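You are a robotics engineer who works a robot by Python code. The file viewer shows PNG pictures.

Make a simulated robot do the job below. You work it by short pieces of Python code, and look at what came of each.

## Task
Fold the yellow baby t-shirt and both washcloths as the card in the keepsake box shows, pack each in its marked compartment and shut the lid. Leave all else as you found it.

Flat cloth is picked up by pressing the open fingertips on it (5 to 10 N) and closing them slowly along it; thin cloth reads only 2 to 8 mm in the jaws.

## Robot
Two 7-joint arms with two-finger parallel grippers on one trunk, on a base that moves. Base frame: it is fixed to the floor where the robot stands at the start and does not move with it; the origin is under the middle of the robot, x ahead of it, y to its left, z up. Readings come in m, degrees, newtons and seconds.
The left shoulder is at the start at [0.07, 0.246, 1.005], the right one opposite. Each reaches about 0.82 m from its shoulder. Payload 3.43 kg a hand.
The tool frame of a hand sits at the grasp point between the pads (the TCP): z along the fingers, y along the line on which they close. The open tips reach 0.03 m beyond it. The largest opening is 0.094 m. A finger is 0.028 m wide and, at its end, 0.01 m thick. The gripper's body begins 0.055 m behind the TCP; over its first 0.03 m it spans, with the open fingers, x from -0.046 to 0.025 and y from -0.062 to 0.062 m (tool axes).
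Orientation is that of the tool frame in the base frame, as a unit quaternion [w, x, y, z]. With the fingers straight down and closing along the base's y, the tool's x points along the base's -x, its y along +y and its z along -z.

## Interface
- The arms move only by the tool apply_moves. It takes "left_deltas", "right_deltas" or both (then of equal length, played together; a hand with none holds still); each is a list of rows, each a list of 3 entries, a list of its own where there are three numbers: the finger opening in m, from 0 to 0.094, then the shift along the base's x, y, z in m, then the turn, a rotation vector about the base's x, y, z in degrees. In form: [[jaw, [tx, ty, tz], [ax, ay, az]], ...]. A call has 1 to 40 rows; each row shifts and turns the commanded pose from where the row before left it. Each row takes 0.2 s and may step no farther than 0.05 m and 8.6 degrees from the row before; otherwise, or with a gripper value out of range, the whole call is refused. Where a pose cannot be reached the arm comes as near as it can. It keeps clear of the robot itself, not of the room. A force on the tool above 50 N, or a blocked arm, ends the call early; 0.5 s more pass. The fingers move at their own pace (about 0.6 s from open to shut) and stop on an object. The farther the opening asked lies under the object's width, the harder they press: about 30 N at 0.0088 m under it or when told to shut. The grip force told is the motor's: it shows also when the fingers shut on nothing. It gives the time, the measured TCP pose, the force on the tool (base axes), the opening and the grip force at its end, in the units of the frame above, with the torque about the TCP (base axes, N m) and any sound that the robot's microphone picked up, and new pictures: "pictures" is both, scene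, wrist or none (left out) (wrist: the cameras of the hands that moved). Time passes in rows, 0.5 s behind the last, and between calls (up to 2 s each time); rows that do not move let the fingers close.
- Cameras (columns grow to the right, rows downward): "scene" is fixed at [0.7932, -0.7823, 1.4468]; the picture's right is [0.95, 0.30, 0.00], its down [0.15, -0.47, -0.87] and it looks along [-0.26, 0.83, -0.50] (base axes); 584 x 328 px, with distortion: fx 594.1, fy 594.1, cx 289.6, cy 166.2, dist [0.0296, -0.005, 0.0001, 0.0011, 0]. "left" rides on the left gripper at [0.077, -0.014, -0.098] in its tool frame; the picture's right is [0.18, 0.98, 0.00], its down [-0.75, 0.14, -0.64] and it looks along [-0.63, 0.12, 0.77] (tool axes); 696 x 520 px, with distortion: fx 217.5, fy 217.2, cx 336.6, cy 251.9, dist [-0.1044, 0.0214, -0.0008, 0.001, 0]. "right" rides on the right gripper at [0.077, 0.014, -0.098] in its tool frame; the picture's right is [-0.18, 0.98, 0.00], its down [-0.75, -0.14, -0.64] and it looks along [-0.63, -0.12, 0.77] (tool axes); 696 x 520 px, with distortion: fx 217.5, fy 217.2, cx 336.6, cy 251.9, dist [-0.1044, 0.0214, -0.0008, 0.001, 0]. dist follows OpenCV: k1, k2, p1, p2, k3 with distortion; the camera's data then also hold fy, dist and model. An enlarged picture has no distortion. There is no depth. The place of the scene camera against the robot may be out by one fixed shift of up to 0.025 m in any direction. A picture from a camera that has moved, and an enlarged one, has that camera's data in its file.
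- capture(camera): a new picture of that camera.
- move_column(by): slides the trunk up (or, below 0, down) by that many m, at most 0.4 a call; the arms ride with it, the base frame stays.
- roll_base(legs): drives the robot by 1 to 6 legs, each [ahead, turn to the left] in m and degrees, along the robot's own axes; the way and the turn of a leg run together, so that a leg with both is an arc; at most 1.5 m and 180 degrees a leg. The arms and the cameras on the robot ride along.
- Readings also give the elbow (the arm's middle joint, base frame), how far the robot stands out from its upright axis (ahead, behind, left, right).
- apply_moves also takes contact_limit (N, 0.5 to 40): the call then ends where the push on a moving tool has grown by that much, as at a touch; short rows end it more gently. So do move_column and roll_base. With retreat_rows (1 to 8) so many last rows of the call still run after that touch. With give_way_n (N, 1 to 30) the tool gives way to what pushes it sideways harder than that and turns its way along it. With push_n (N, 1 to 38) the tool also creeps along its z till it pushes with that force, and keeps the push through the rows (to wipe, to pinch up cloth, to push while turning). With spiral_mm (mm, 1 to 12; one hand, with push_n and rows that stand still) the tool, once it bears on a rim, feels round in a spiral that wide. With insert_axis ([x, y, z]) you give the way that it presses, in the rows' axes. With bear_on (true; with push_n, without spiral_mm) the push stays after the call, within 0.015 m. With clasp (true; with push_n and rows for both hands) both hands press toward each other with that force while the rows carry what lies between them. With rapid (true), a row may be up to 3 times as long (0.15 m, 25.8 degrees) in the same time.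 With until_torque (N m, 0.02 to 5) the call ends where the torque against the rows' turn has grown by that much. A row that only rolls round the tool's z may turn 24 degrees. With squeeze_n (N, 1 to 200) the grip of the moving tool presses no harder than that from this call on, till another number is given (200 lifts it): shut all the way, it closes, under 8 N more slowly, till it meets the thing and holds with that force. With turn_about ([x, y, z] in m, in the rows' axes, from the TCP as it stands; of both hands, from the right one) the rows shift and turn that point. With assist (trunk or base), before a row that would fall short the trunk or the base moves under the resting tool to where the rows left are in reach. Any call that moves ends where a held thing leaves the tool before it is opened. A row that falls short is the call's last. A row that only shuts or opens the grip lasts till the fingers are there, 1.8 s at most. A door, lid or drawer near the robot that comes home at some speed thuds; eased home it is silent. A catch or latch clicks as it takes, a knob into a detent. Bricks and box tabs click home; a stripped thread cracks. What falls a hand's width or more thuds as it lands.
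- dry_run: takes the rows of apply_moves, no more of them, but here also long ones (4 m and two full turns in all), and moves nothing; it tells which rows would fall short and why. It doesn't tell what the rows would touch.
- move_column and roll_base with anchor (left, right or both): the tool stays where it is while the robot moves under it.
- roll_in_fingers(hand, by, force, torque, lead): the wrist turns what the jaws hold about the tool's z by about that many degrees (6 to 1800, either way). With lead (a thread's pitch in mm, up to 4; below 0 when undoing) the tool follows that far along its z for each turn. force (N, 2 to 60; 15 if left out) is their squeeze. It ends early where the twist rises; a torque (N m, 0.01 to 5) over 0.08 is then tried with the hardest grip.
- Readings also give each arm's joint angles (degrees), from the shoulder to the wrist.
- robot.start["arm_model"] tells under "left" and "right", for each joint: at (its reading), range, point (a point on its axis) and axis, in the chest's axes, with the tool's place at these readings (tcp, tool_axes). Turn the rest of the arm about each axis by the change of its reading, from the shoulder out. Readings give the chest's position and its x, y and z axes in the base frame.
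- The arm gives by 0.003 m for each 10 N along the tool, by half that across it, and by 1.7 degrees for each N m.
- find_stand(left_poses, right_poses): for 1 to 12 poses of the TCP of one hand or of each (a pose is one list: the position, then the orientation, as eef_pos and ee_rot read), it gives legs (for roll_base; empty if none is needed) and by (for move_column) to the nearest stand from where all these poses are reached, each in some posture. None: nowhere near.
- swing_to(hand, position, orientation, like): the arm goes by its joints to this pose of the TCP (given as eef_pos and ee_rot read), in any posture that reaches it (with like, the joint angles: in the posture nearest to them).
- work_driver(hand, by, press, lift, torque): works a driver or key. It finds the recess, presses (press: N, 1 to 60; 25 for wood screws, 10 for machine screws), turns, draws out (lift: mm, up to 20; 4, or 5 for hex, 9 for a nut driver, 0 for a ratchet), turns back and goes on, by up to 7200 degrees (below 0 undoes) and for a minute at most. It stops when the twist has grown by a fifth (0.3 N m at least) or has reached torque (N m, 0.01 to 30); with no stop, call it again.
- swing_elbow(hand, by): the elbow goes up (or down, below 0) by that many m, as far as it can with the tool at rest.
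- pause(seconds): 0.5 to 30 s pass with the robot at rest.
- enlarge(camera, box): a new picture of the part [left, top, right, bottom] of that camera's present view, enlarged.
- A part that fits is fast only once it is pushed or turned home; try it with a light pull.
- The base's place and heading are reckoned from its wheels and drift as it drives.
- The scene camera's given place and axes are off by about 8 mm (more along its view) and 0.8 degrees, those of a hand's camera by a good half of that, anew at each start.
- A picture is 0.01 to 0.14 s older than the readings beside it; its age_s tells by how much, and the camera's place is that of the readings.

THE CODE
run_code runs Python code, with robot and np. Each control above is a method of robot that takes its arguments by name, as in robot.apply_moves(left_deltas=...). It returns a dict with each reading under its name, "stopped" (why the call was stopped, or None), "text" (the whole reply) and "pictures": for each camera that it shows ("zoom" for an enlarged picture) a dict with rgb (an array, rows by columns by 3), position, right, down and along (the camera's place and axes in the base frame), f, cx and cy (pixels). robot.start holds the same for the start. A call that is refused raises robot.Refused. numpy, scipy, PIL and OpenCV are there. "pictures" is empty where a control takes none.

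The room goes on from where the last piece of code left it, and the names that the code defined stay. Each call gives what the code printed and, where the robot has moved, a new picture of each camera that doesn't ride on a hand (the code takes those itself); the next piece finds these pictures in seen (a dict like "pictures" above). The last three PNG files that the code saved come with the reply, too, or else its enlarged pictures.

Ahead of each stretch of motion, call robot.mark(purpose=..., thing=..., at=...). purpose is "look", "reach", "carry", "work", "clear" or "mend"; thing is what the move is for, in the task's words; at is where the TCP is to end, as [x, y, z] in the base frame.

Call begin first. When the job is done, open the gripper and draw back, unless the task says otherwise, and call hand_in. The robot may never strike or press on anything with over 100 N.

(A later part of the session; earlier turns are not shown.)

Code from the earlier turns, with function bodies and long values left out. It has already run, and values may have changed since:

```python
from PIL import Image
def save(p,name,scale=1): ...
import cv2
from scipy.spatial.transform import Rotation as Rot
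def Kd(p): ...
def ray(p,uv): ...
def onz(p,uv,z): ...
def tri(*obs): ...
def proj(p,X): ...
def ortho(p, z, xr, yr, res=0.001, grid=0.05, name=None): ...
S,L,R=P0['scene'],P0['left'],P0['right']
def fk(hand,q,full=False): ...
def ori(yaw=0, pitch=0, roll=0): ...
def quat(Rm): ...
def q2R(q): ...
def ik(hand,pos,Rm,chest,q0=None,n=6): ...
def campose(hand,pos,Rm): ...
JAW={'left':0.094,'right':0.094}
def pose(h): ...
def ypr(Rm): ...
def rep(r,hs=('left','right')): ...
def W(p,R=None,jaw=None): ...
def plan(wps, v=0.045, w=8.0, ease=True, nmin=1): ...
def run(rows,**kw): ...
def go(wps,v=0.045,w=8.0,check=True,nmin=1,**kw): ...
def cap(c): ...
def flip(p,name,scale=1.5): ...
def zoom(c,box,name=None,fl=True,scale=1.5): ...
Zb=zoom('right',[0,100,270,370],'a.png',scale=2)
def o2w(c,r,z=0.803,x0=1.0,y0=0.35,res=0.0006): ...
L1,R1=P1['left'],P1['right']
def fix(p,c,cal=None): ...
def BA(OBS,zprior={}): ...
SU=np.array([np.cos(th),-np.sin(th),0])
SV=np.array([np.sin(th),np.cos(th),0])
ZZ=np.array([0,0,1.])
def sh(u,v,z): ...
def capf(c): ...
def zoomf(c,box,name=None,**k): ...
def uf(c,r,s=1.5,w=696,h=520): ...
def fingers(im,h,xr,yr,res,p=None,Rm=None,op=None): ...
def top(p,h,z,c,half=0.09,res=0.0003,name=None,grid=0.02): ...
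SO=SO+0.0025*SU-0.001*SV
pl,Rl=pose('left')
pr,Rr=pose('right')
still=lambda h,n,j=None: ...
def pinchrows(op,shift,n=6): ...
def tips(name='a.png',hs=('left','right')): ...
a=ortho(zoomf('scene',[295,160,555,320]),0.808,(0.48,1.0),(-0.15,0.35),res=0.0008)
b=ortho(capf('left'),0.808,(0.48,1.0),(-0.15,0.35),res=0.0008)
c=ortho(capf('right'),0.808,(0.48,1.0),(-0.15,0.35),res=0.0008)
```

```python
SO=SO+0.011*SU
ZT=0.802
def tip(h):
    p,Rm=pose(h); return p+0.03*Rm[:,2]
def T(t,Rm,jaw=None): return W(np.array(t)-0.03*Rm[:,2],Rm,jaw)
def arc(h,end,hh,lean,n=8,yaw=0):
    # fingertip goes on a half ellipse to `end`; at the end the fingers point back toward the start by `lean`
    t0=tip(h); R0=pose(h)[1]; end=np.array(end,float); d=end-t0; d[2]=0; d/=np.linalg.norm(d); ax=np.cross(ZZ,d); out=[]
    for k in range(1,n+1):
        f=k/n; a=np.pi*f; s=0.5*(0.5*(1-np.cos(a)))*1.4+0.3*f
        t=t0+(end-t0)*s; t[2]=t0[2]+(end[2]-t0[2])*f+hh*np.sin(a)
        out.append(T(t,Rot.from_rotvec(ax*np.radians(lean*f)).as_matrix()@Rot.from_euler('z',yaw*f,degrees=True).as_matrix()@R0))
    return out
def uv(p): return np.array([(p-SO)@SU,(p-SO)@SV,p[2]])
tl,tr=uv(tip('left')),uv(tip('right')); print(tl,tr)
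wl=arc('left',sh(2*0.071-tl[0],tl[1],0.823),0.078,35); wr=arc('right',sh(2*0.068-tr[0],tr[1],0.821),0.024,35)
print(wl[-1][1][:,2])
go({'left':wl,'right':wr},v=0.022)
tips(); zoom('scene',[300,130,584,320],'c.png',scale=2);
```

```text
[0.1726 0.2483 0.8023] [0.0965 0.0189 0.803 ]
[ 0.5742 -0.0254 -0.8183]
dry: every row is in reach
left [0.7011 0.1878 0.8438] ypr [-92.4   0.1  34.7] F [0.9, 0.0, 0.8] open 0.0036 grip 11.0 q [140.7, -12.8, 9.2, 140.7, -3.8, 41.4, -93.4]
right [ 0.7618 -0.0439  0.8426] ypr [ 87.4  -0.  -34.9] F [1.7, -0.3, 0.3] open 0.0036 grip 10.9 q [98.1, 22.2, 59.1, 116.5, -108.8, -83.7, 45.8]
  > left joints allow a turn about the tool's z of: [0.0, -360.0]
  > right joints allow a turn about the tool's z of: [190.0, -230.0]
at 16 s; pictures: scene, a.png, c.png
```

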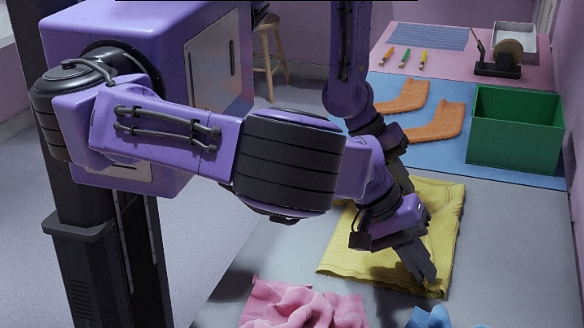

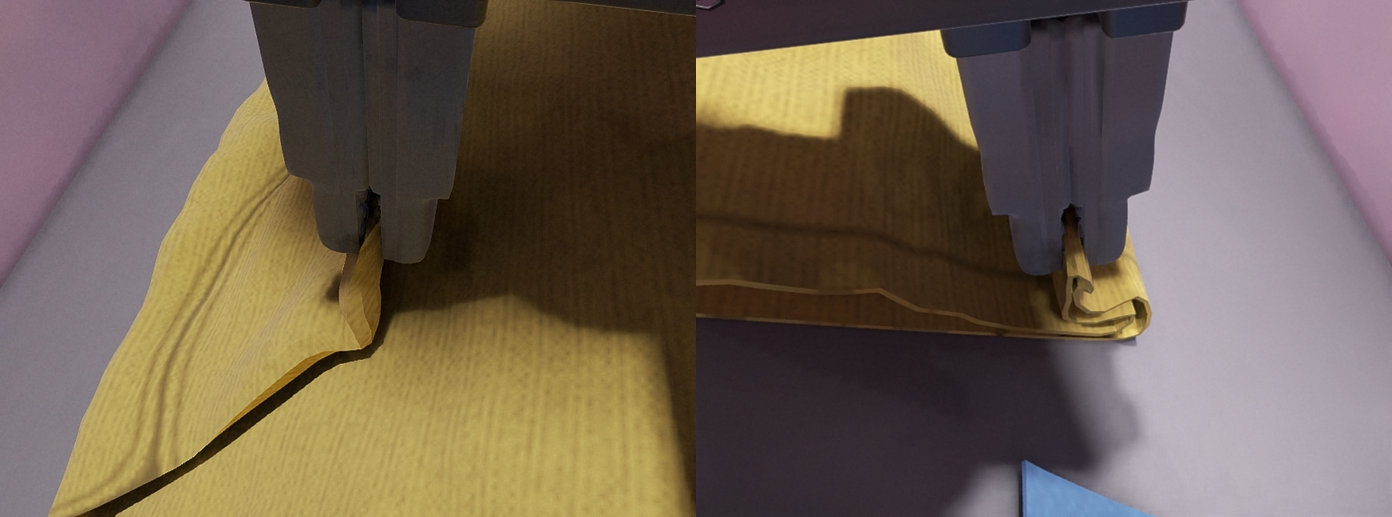

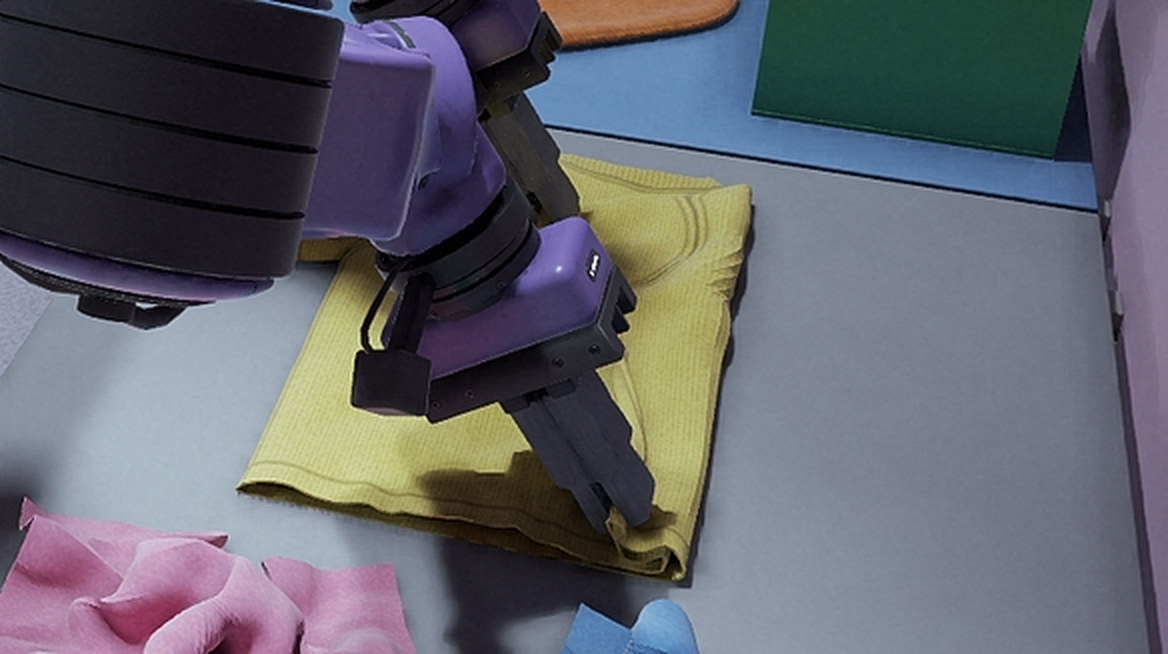

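```python
def views(z=0.808,xr=(0.48,1.0),yr=(-0.15,0.35),res=0.0008,cs=('scene','left','right'),name='a.png',marks=()):
    ims=[]
    for c in cs:
        p=zoomf('scene',[235,140,570,328]) if c=='scene' else capf(c)
        im=ortho(p,z,xr,yr,res)
        for m in marks:
            m=np.array(m); cv2.polylines(im,[np.stack([(yr[1]-m[:,1])/res,(xr[1]-m[:,0])/res],1).round().astype(np.int32)],True,(0,200,0),1)
        ims.append(im)
    Image.fromarray(np.hstack(ims)).save(name)
strip=lambda:[[sh(-0.075,0,0),sh(0.075,0,0),sh(0.075,0.35,0),sh(-0.075,0.35,0)]]
views(0.812,marks=strip())
```

```text
at 16 s; pictures: a.png
```

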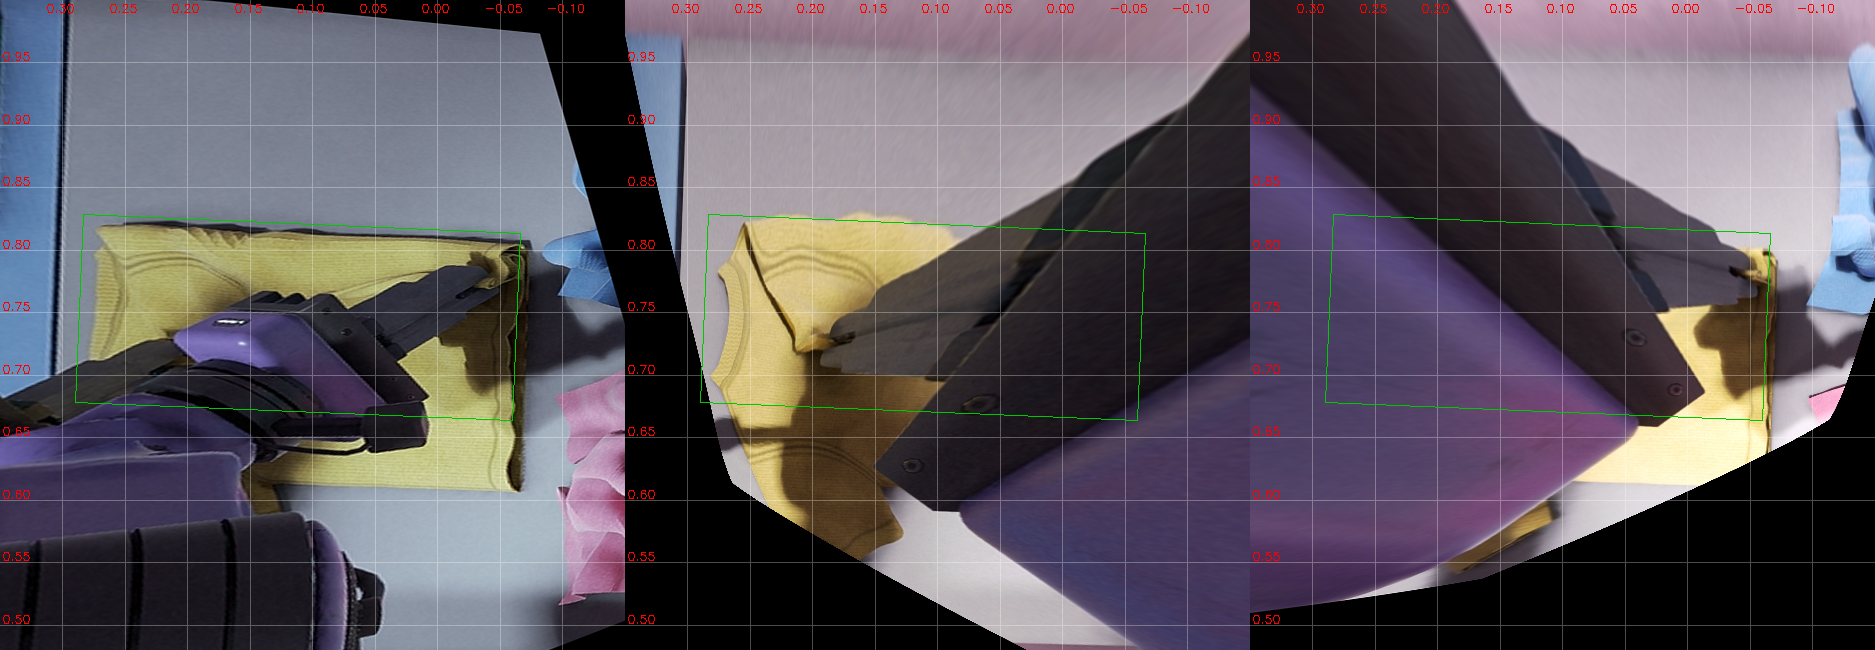

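```python
robot.mark(purpose='clear',thing='the yellow baby t-shirt',at=sh(-0.07,0.245,0.98).tolist())
tl,tr=tip('left'),tip('right'); Rl,Rr=pose('left')[1],pose('right')[1]
def lean(R0,d,a): return Rot.from_rotvec(np.cross(ZZ,d)*np.radians(a)).as_matrix()@R0
RL0,RR0=ori(-92.4),ori(87.6)
run({'left_deltas':[[0.018,[0,0,0.001],[0,0,0]]]*2,'right_deltas':[[0.018,[0.001,0,0.001],[0,0,0]]]*2})
go({'left':[T(tl-SU*0.025+ZZ*0.008,lean(RL0,-SU,25),0.022),T(tl-SU*0.05+ZZ*0.04,lean(RL0,-SU,0),0.04)],
    'right':[T(tr-SU*0.025+ZZ*0.006,lean(RR0,-SU,25),0.022),T(tr-SU*0.06+ZZ*0.04,lean(RR0,-SU,0),0.04)]},v=0.02)
rep(robot.move_column(by=0.10))
views(0.812,marks=strip()); zoom('scene',[300,130,584,320],'c.png',scale=2);
```

```text
left [0.7014 0.1879 0.8452] ypr [-92.4   0.1  34.7] F [0.7, 0.2, 0.5] open 0.0177 grip 0.1 q [140.8, -10.0, 9.7, 140.9, -1.6, 41.4, -97.8]
right [ 0.7633 -0.0447  0.8443] ypr [ 87.4  -0.  -34.9] F [1.5, -0.6, -0.2] open 0.0175 grip 0.1 q [98.4, 22.5, 59.3, 116.6, -108.5, -83.6, 45.4]
  > left joints allow a turn about the tool's z of: [10.0, -360.0]
  > right joints allow a turn about the tool's z of: [190.0, -230.0]
dry: every row is in reach
left [0.6684 0.1887 0.8896] ypr [-92.3  -0.2   0.2] F [0.0, -0.3, -0.6] open 0.0407 grip 0.1 q [154.2, -8.4, 8.5, 131.7, 16.1, -25.0, -83.6]
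right [ 0.7199 -0.0418  0.8885] ypr [87.9  0.2  0. ] F [0.3, 0.7, -0.9] open 0.0406 grip 0.0 q [100.9, 26.4, 69.9, 108.7, -60.2, -86.1, 16.9]
  > left joints allow a turn about the tool's z of: [170.0, -50.0]
  > right joints allow a turn about the tool's z of: [210.0, -200.0]
left [0.6683 0.1884 0.9886] ypr [-92.3  -0.3   0.2] F [-0.5, -0.4, -0.5] open 0.0407 grip 0.0 q [154.0, -9.2, 8.3, 131.7, 17.9, -24.8, -85.2]
right [ 0.7201 -0.042   0.9874] ypr [87.9  0.2  0. ] F [1.0, 0.5, -0.3] open 0.0406 grip 0.1 q [100.6, 26.4, 69.9, 108.7, -60.6, -86.1, 17.0]
at 20 s; pictures: scene, a.png, c.png
```

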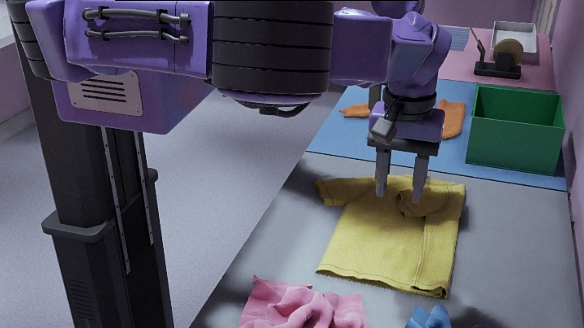

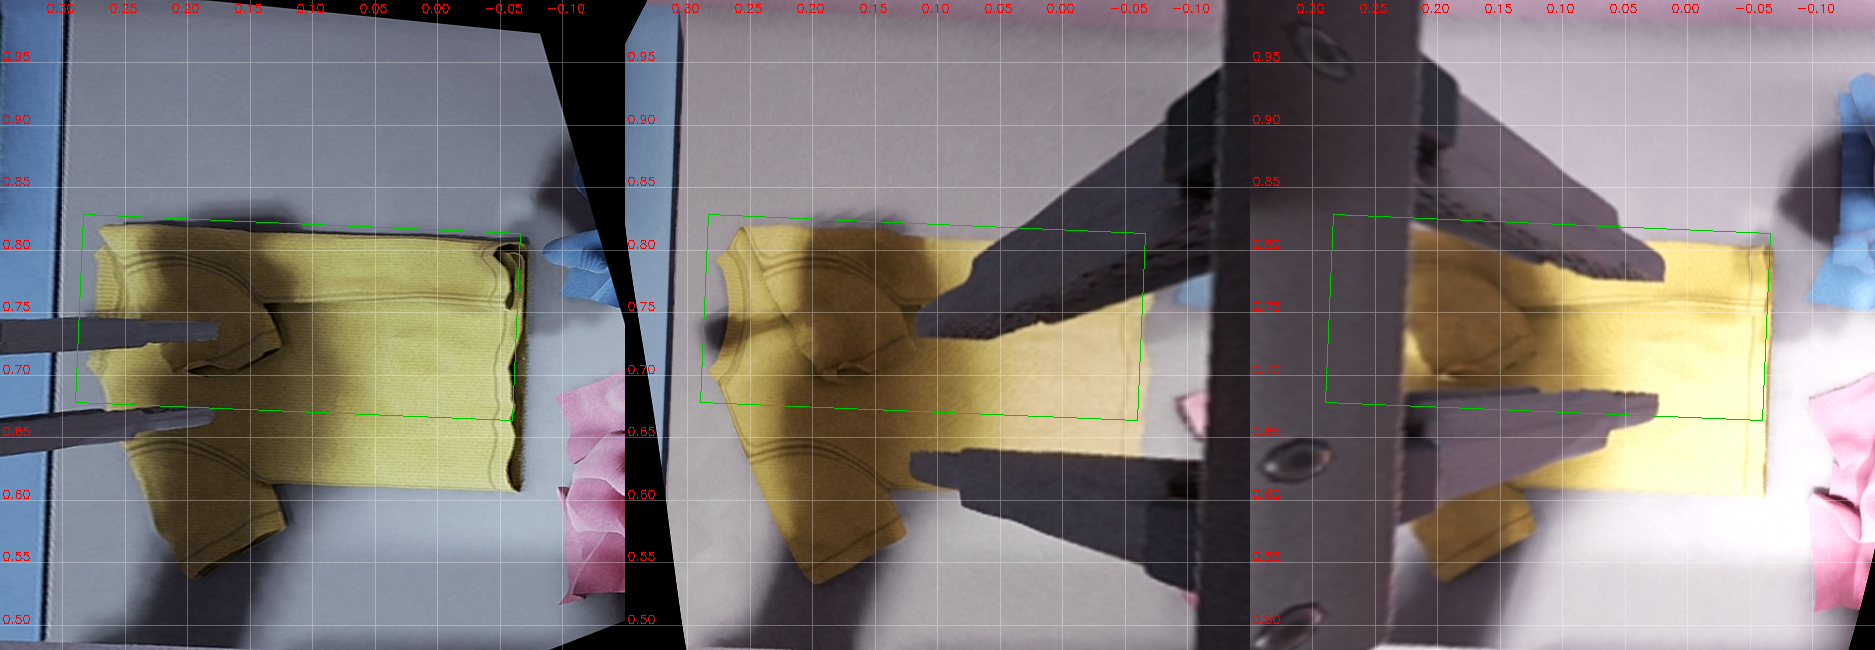

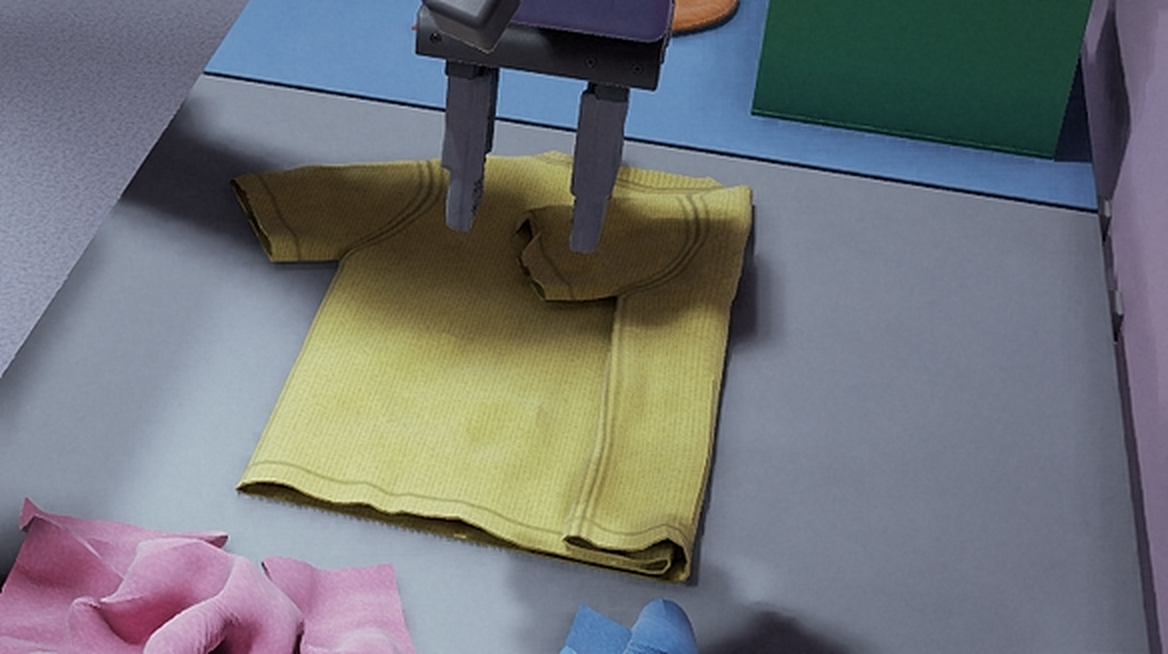

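```python
robot.mark(purpose='reach',thing='the yellow baby t-shirt (near sleeve and hem corner)',at=[0.551,0.19,0.832])
go({'left':[W((0.575,0.19,0.895),RL0,0.04),W((0.551,0.19,0.848),RL0)],'right':[W((0.635,-0.04,0.895),RR0,0.04),W((0.616,-0.041,0.848),RR0)]},v=0.035)
def tops(z=0.808,name='a.png',hs=('left','right')):
    Image.fromarray(np.hstack([top(capf(h),h,z,tip(h)) for h in hs])).save(name)
tops()
```

```text
dry: every row is in reach
left [0.5502 0.1898 0.8488] ypr [-92.3  -0.2   0.2] F [0.0, 0.5, 0.2] open 0.0407 grip 0.1 q [123.5, -9.8, 10.1, 139.6, 6.4, 19.7, -94.3]
right [ 0.6153 -0.0408  0.8484] ypr [87.2  0.  -0.2] F [0.8, 1.1, 0.0] open 0.0406 grip 0.1 q [86.6, 21.9, 57.9, 116.9, -89.3, -73.4, 34.0]
  > left joints allow a turn about the tool's z of: [60.0, -360.0]
  > right joints allow a turn about the tool's z of: [130.0, -200.0]
at 22 s; pictures: scene, a.png
```

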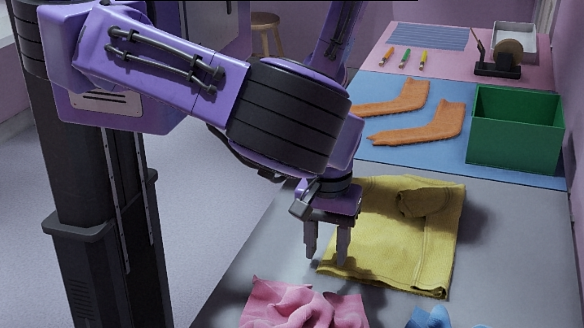

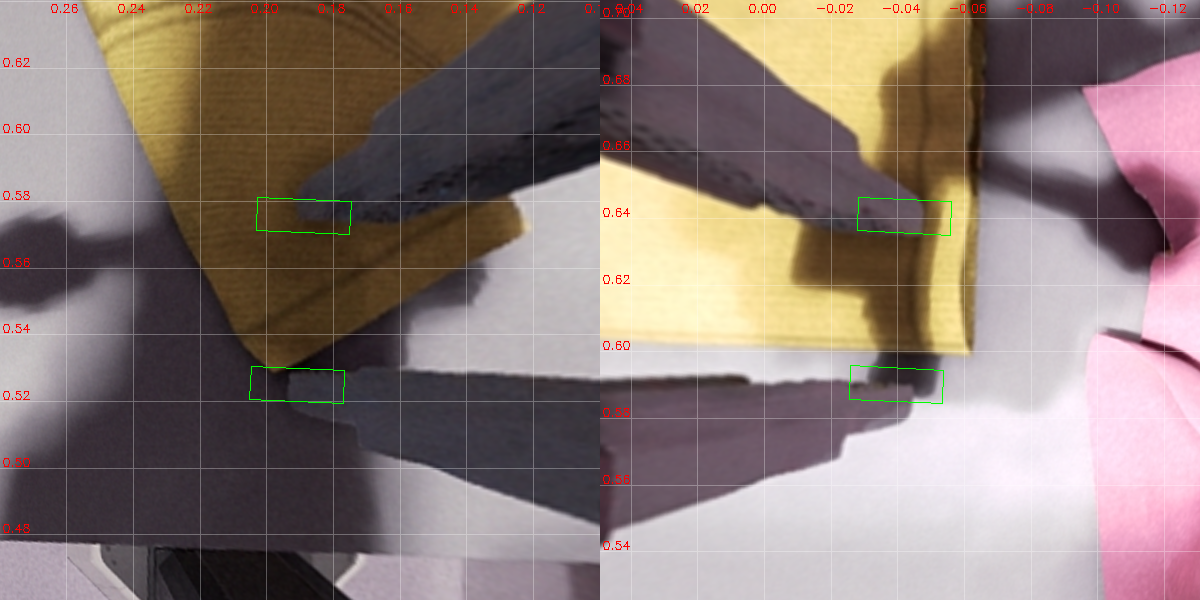

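```python
pl,pr=pose('left')[0],pose('right')[0]
go({'left':[W([pl[0]-0.004,pl[1],0.837],RL0)],'right':[W([pr[0]-0.004,pr[1]-0.003,0.837],RR0)]},v=0.012,check=False)
robot.mark(purpose='work',thing='the yellow baby t-shirt (fold the near side in)',at=sh(0.03,0.25,0.85).tolist())
r=run({'left_deltas':still('left',4)+pinchrows(0.04,SU*0.018),'right_deltas':still('right',4)+pinchrows(0.04,SU*0.018)},push_n=7)
tips('b.png'); views(0.812,marks=strip())
print(uv(tip('left')),uv(tip('right')))
```

```text
left [0.5466 0.1903 0.8373] ypr [-92.6   0.2  -0.1] F [0.0, 0.2, 0.1] open 0.0407 grip 0.1 q [120.1, -8.4, 9.5, 138.2, 6.2, 21.7, -97.2]
right [ 0.6109 -0.044   0.8377] ypr [87.7  0.  -0.2] F [0.1, 0.9, -0.5] open 0.0406 grip 0.0 q [85.5, 21.8, 56.7, 116.6, -91.6, -72.3, 33.9]
  > left joints allow a turn about the tool's z of: [60.0, -360.0]
  > right joints allow a turn about the tool's z of: [140.0, -200.0]
left [0.563  0.1892 0.8322] ypr [-92.8   0.4  -0.1] F [-2.5, -0.2, 6.1] open 0.0038 grip 12.6 q [119.6, -8.3, 8.7, 135.1, 6.5, 18.5, -96.5]
right [ 0.6278 -0.0439  0.8326] ypr [87.7 -0.1 -0.1] F [-1.7, -0.2, 7.8] open 0.0031 grip 8.3 q [85.5, 21.2, 56.7, 113.0, -90.0, -71.0, 30.1]
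  > left joints allow a turn about the tool's z of: [70.0, -360.0]
  > right joints allow a turn about the tool's z of: [140.0, -200.0]
[-0.1864  0.244   0.8022] [-0.1118  0.014   0.8026]
at 26 s; pictures: scene, b.png, a.png
```

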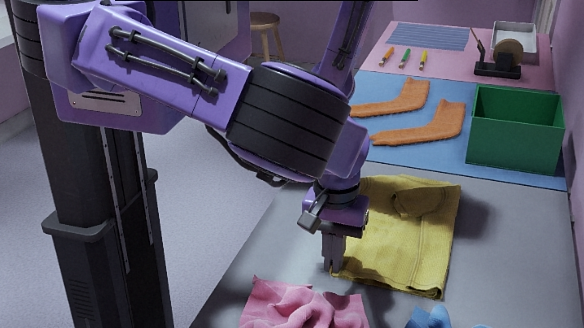

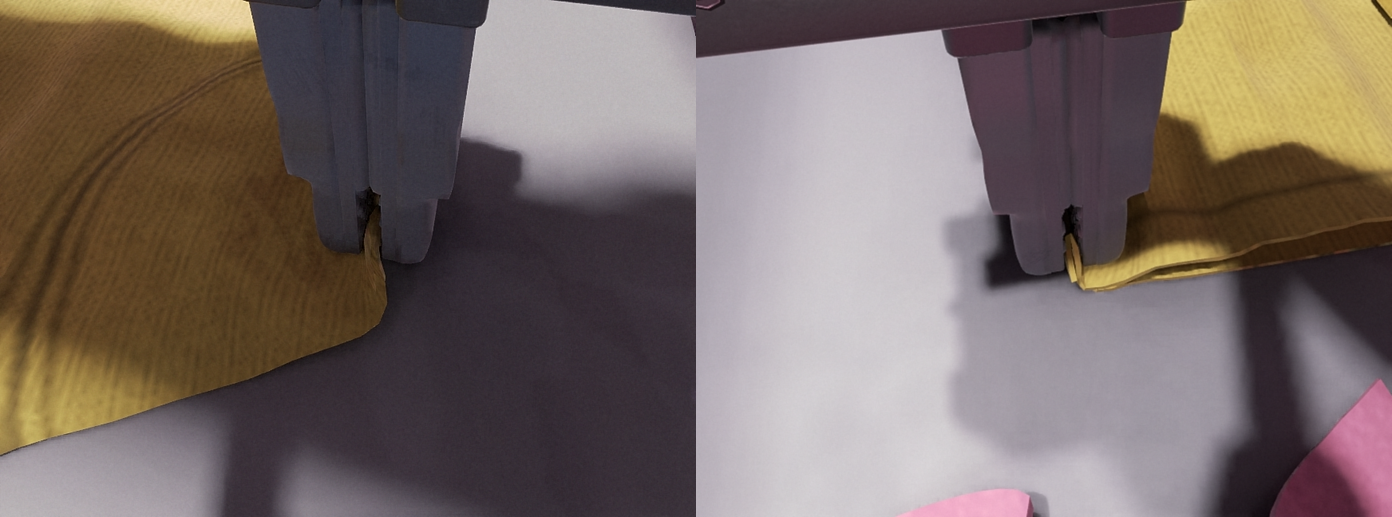

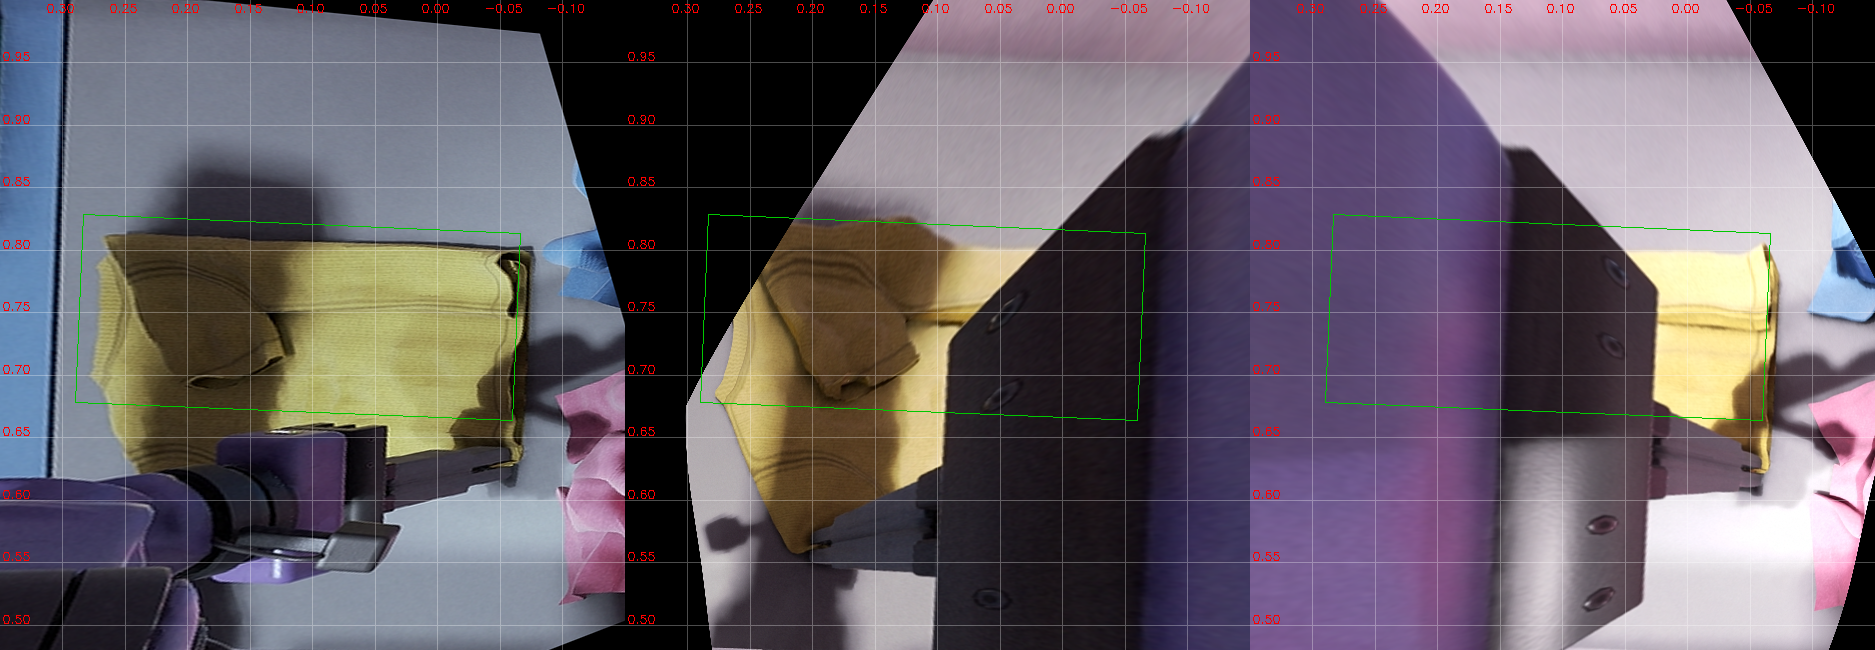

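```python
tl,tr=uv(tip('left')),uv(tip('right')); print(tl,tr)
wl=arc('left',sh(-2*0.087-tl[0],tl[1],0.832),0.075,32); wr=arc('right',sh(-2*0.085-tr[0],tr[1],0.821),0.024,32)
go({'left':wl,'right':wr},v=0.022)
SO=SO-0.012*SU
tips('b.png'); views(0.812,marks=strip()); zoom('scene',[300,130,584,320],'c.png',scale=2);
```

```text
[-0.1864  0.244   0.8022] [-0.1118  0.014   0.8026]
dry: every row is in reach
left [0.7794 0.181  0.855 ] ypr [-92.4   0.4 -31.9] F [-0.6, 0.0, -0.1] open 0.0036 grip 12.2 q [101.6, -7.2, 1.6, 63.7, 26.7, -82.4, -63.3]
right [ 0.699  -0.0474  0.8441] ypr [87.8 -0.  31.9] F [-0.5, 0.6, 0.0] open 0.003 grip 8.1 q [78.7, 16.0, 66.5, 76.3, -37.8, -92.9, -6.8]
  > left joints allow a turn about the tool's z of: [150.0, -240.0]
  > right joints allow a turn about the tool's z of: [220.0, -200.0]
at 29 s; pictures: scene, b.png, a.png, c.png
```

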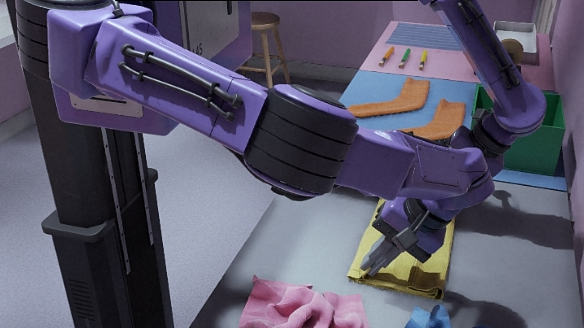

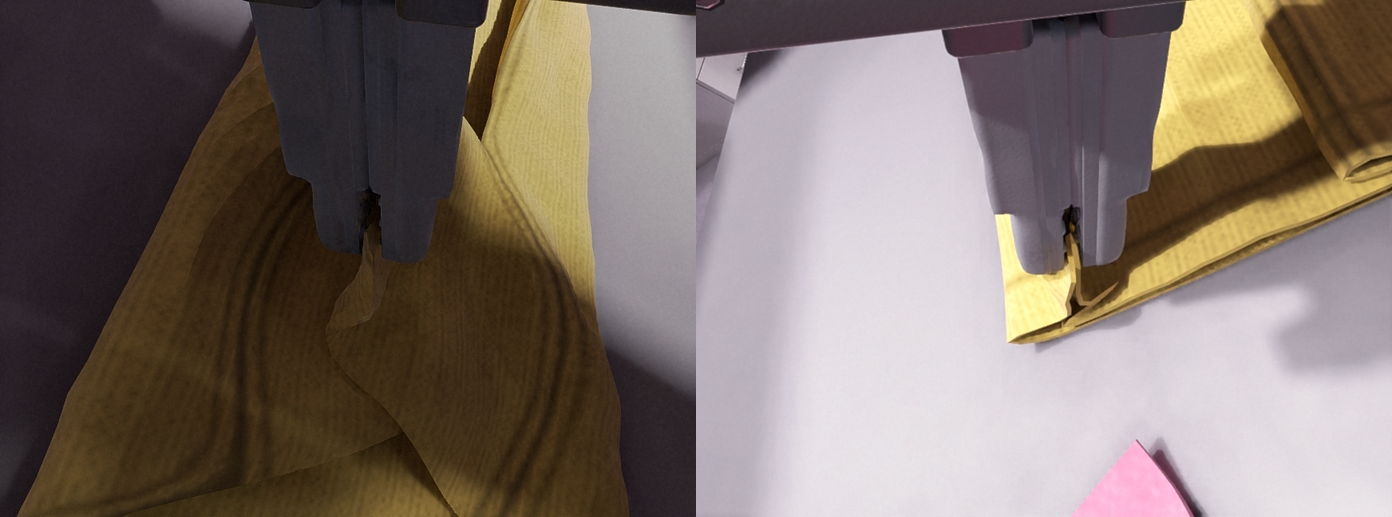

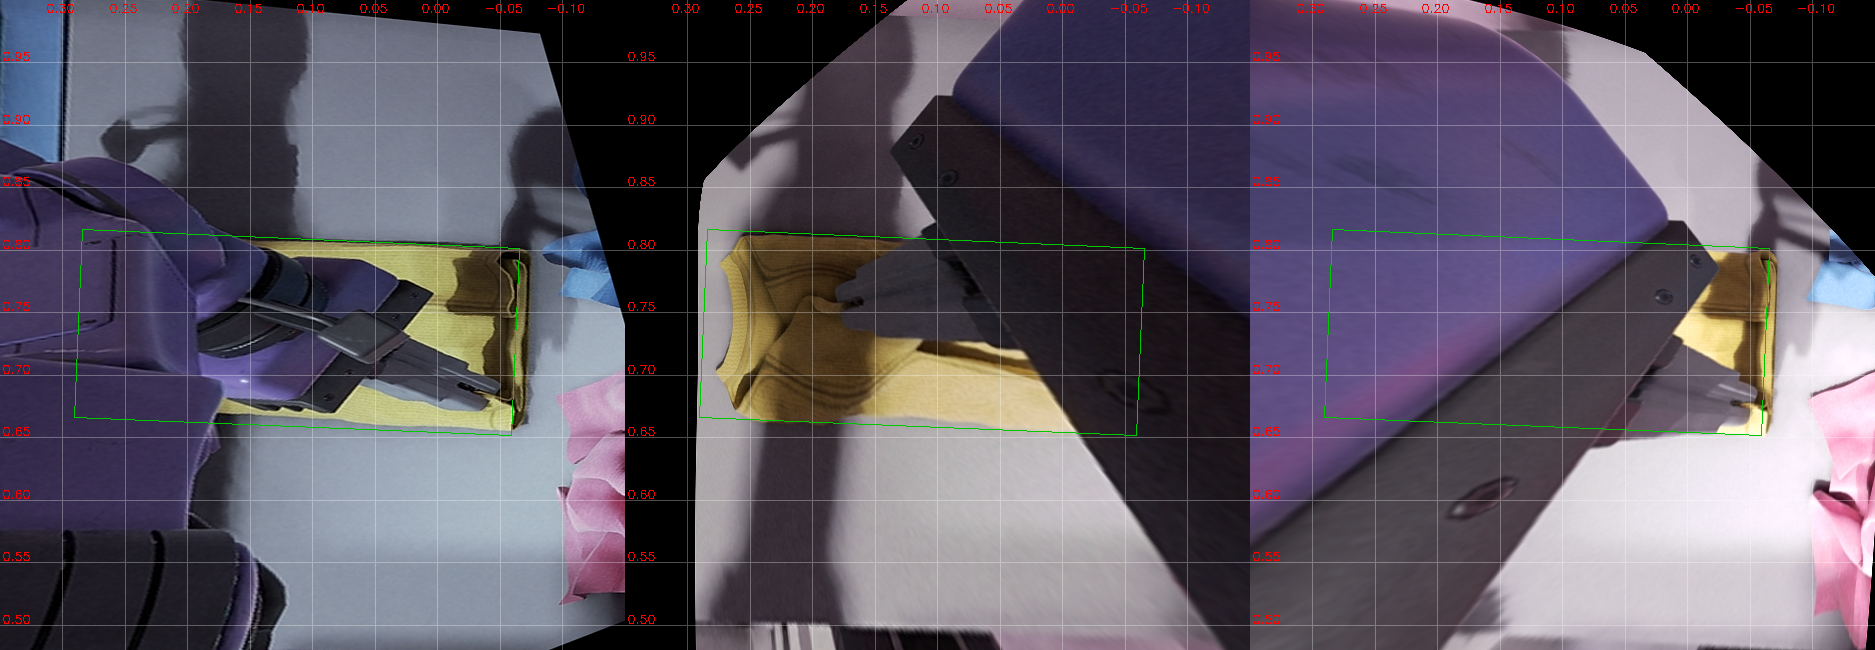

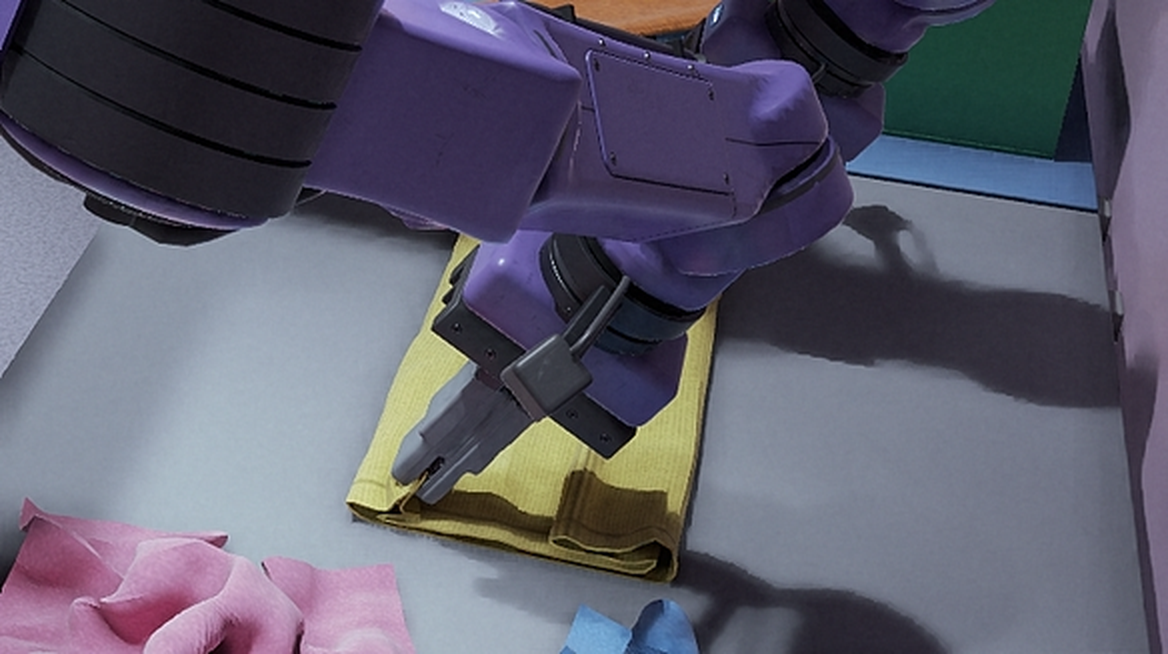

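```python
R0f=fix(R,'right'); Zbf=fix(Zb,'right'); R1f=fix(R1,'right')
zb=lambda c,r: uf(c,r,2,696,517)
pts={'near-front bottom':(340,922),'near-hinge bottom':(783,951),'far-front bottom':(237,510),'in far-hinge floor':(468,413),'div-hinge floor':(567,594),'outline far-hinge shirt':(533,611),'outline far-hinge wash':(424,431)}
for k,v in pts.items(): print(k,onz(Zbf,zb(*v),0.802 if 'bottom' in k else 0.806))
for k,v in {'near-front top':(413,886),'near-hinge top':(922,921),'far-hinge top':(524,342),'div hinge top':(631,540),'div front':(303,524)}.items(): print(k,[onz(Zbf,zb(*v),z)[:2] for z in (0.86,0.87,0.88,0.89)])
print('hinge top',tri((Zbf,zb(922,921)),(R0f,(228/1.5,450/1.5))))
print('hinge bottom',tri((Zbf,zb(783,951)),(R0f,(256/1.5,407/1.5))))
print('lid corner',tri((Zbf,zb(935,928)),(R0f,(226/1.5,448/1.5))))
print('tab far base',tri((Zbf,zb(1143,203)),(R0f,(184/1.5,676/1.5))))
print('tab near base',tri((Zbf,zb(1312,291)),(R0f,(148/1.5,672/1.5))))
print('tab far top',tri((Zbf,zb(1222,153)),(R0f,(170/1.5,700/1.5))))
print('T', tri((Zbf,zb(1232,358)),(R0f,(178/1.5,645/1.5))))
```

```text
near-front bottom [ 0.5858 -0.2925  0.802 ]
near-hinge bottom [ 0.5299 -0.5135  0.802 ]
far-front bottom [ 0.849  -0.3607  0.802 ]
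in far-hinge floor [ 0.9034 -0.5979  0.806 ]
div-hinge floor [ 0.7347 -0.553   0.806 ]
outline far-hinge shirt [ 0.7276 -0.5203  0.806 ]
outline far-hinge wash [ 0.8921 -0.5485  0.806 ]
near-front top [array([ 0.5902, -0.3071]), array([ 0.5897, -0.3012]), array([ 0.5891, -0.2953]), array([ 0.5885, -0.2895])]
near-hinge top [array([ 0.532 , -0.5327]), array([ 0.5329, -0.5213]), array([ 0.5337, -0.5099]), array([ 0.5345, -0.4985])]
far-hinge top [array([ 0.9267, -0.6332]), array([ 0.9179, -0.6193]), array([ 0.9091, -0.6055]), array([ 0.9003, -0.5916])]
div hinge top [array([ 0.7419, -0.5666]), array([ 0.7376, -0.5543]), array([ 0.7333, -0.5421]), array([ 0.7291, -0.5299])]
div front [array([ 0.7948, -0.3623]), array([ 0.7892, -0.3551]), array([ 0.7836, -0.3479]), array([ 0.778 , -0.3406])]
hinge top (array([ 0.5348, -0.4992,  0.8881]), [0.0011, 0.0011])
hinge bottom (array([ 0.5313, -0.504 ,  0.8084]), [0.0026, 0.0026])
lid corner (array([ 0.5318, -0.502 ,  0.8871]), [0.0019, 0.0019])
tab far base (array([ 0.7375, -0.5967,  1.1038]), [0.0006, 0.0006])
tab near base (array([ 0.6824, -0.5893,  1.1031]), [0.0, 0.0])
tab far top (array([ 0.7352, -0.5941,  1.1257]), [0.0015, 0.0015])
T (array([ 0.6719, -0.5604,  1.0834]), [0.0035, 0.0035])
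at 29 s; pictures: none, as the robot has not moved
```

```python
robot.mark(purpose='clear',thing='the yellow baby t-shirt',at=[0.80,0.15,0.93])
tl,tr=tip('left'),tip('right')
run({'left_deltas':[[0.018,[0,0,0.0005],[0,0,0]]]*2,'right_deltas':[[0.018,[0,0,0.0005],[0,0,0]]]*2})
go({'left':[T(tl+SU*0.025+ZZ*0.004,lean(RL0,SU,24),0.022),T(tl+SU*0.045+ZZ*0.03,lean(ori(-100),SU,12),0.03),T((0.81,0.15,0.92),ori(-130),0.045)],
    'right':[T(tr+SU*0.022+ZZ*0.006,lean(RR0,SU,24),0.022),T(tr+SU*0.035+ZZ*0.035,lean(ori(80),SU,12),0.03),T((0.68,-0.07,0.91),ori(50),0.045)]},v=0.025)
views(0.812,marks=strip()); zoom('scene',[300,130,584,320],'c.png',scale=2);
```

```text
left [0.7794 0.1809 0.8557] ypr [-92.4   0.4 -31.9] F [-0.7, 0.4, -0.2] open 0.0177 grip 0.1 q [101.7, -7.2, 1.6, 63.8, 26.7, -82.4, -63.3]
right [ 0.6991 -0.0473  0.8447] ypr [87.8 -0.  31.9] F [0.1, 0.3, 0.5] open 0.0179 grip 0.1 q [78.8, 16.0, 66.5, 76.3, -37.7, -92.9, -6.7]
  > left joints allow a turn about the tool's z of: [150.0, -240.0]
  > right joints allow a turn about the tool's z of: [220.0, -200.0]
dry: every row is in reach
left [0.8093 0.1489 0.9503] ypr [-129.9   -0.2   -0.2] F [0.0, 0.6, -0.5] open 0.0437 grip 0.1 q [130.7, -8.0, 9.0, 95.7, 7.0, -40.2, -104.8]
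right [ 0.6793 -0.0705  0.9404] ypr [49.8  0.   0.1] F [0.2, 0.9, -0.4] open 0.046 grip 0.1 q [105.6, 27.8, 56.9, 117.8, -69.2, -71.7, 55.7]
  > left joints allow a turn about the tool's z of: [120.0, -60.0]
  > right joints allow a turn about the tool's z of: [170.0, -230.0]
at 33 s; pictures: scene, a.png, c.png
```

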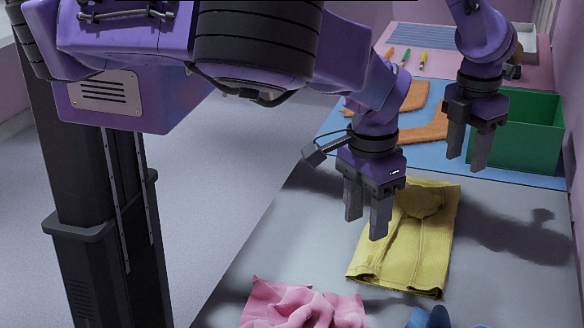

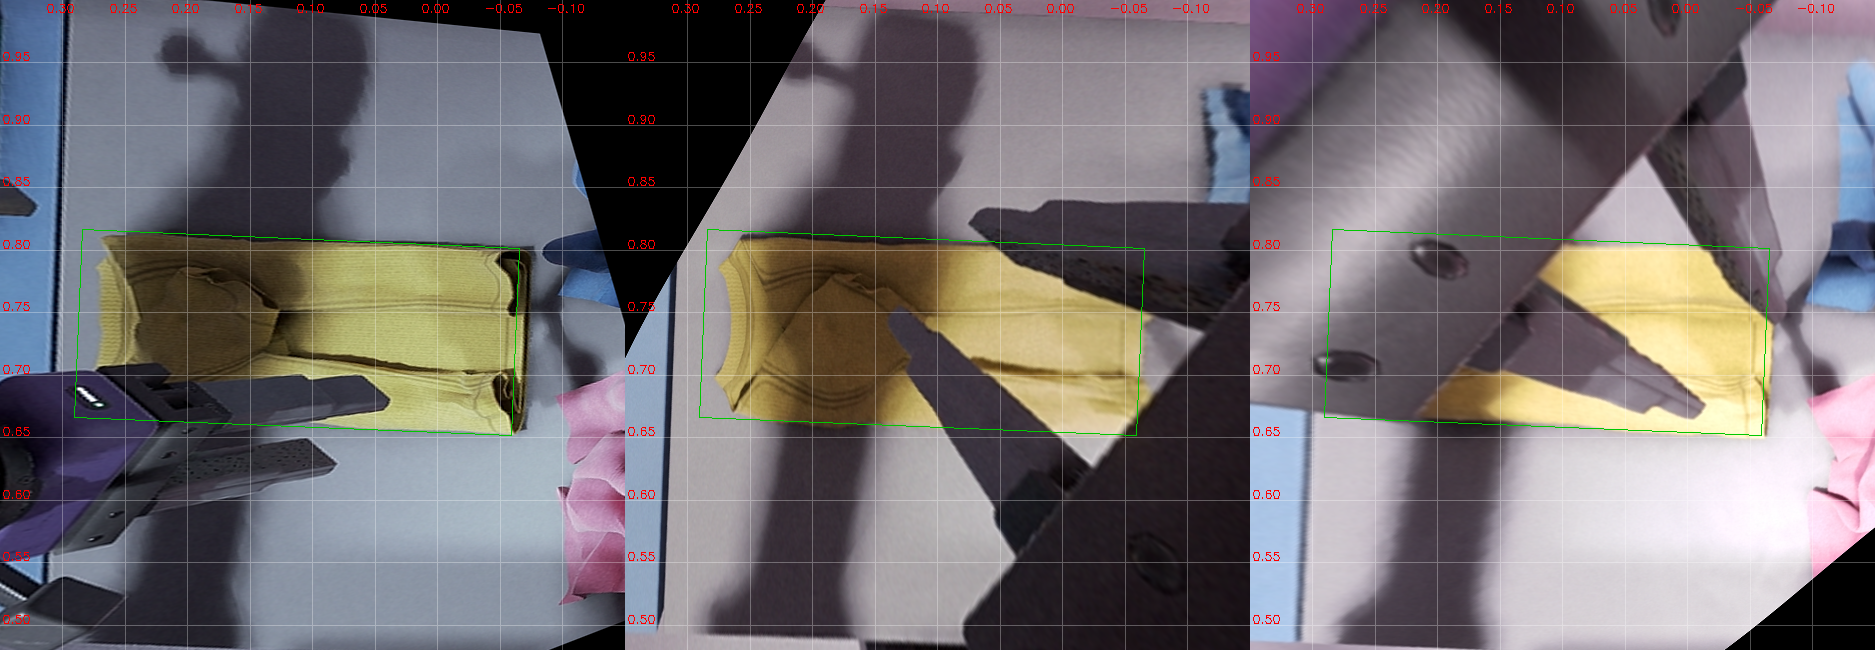

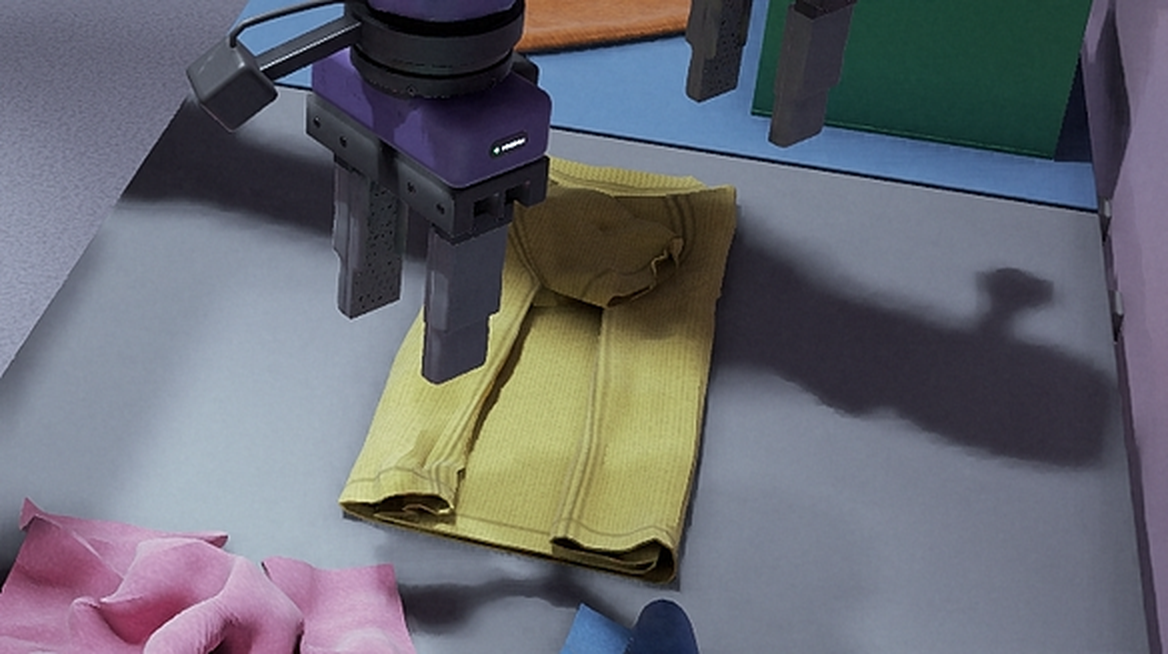

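```python
def chain(h,wps,start=None):
    p,Rm=pose(h) if start is None else start; rows=[]; j=JAW[h]
    for a,b,c in wps:
        b=Rm if b is None else b; j=j if c is None else c
        rows.append([j,(a-p).round(5).tolist(),Rot.from_matrix(b@Rm.T).as_rotvec(degrees=True).round(3).tolist()]); p,Rm=a,b
    return rows
def dry(wps):
    t=robot.dry_run(**{h+'_deltas':chain(h,w) for h,w in wps.items()})['text']; print(t); return t
for sp,ln,le in [(0.054,5,12),(0.054,8,12),(0.054,5,0)]:
    RF=lean(ori(-182.4),SU,ln); RN=lean(ori(-2.4),-SU,ln)
    def seq(u,R0): return [T(sh(u,0.01,0.86),R0),T(sh(u,0.01,0.803),R0),T(sh(u,0.08,0.90),lean(R0,SV,5)),T(sh(u,0.17,0.93),lean(R0,SV,10)),T(sh(u,0.25,0.89),lean(R0,SV,le)),T(sh(u,0.295,0.835),lean(R0,SV,le))]
    print(sp,ln,le); dry({'left':seq(sp,RF),'right':seq(-sp,RN)})
```

```text
0.054 5 12
right hand would fall short: row 5, 6 (row 5: joint 2 at its end (1 is at the shoulder); short by 0.023 m and 1.0 degrees; no clear posture reaches the last pose from here; it does with the tool turned by [30.0, -1.0, 3.0] degrees about the base axes; with assist the robot looks for a place from which the rows are in reach)
0.054 8 12
right hand would fall short: row 5, 6 (row 5: the arm would meet the robot's body; short by 0.021 m and 0.0 degrees; no clear posture reaches the last pose from here; it does with the tool turned by [30.0, 0.0, 4.0] degrees about the base axes; with assist the robot looks for a place from which the rows are in reach)
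0.054 5 0
right hand would fall short: row 6 (row 6: the arm would meet the robot's body; short by 0.044 m and 0.0 degrees; no clear posture reaches the last pose from here; it does with the tool turned by [15.0, -1.0, 1.0] degrees about the base axes; with assist the robot looks for a place from which the rows are in reach)
at 33 s; pictures: scene
```

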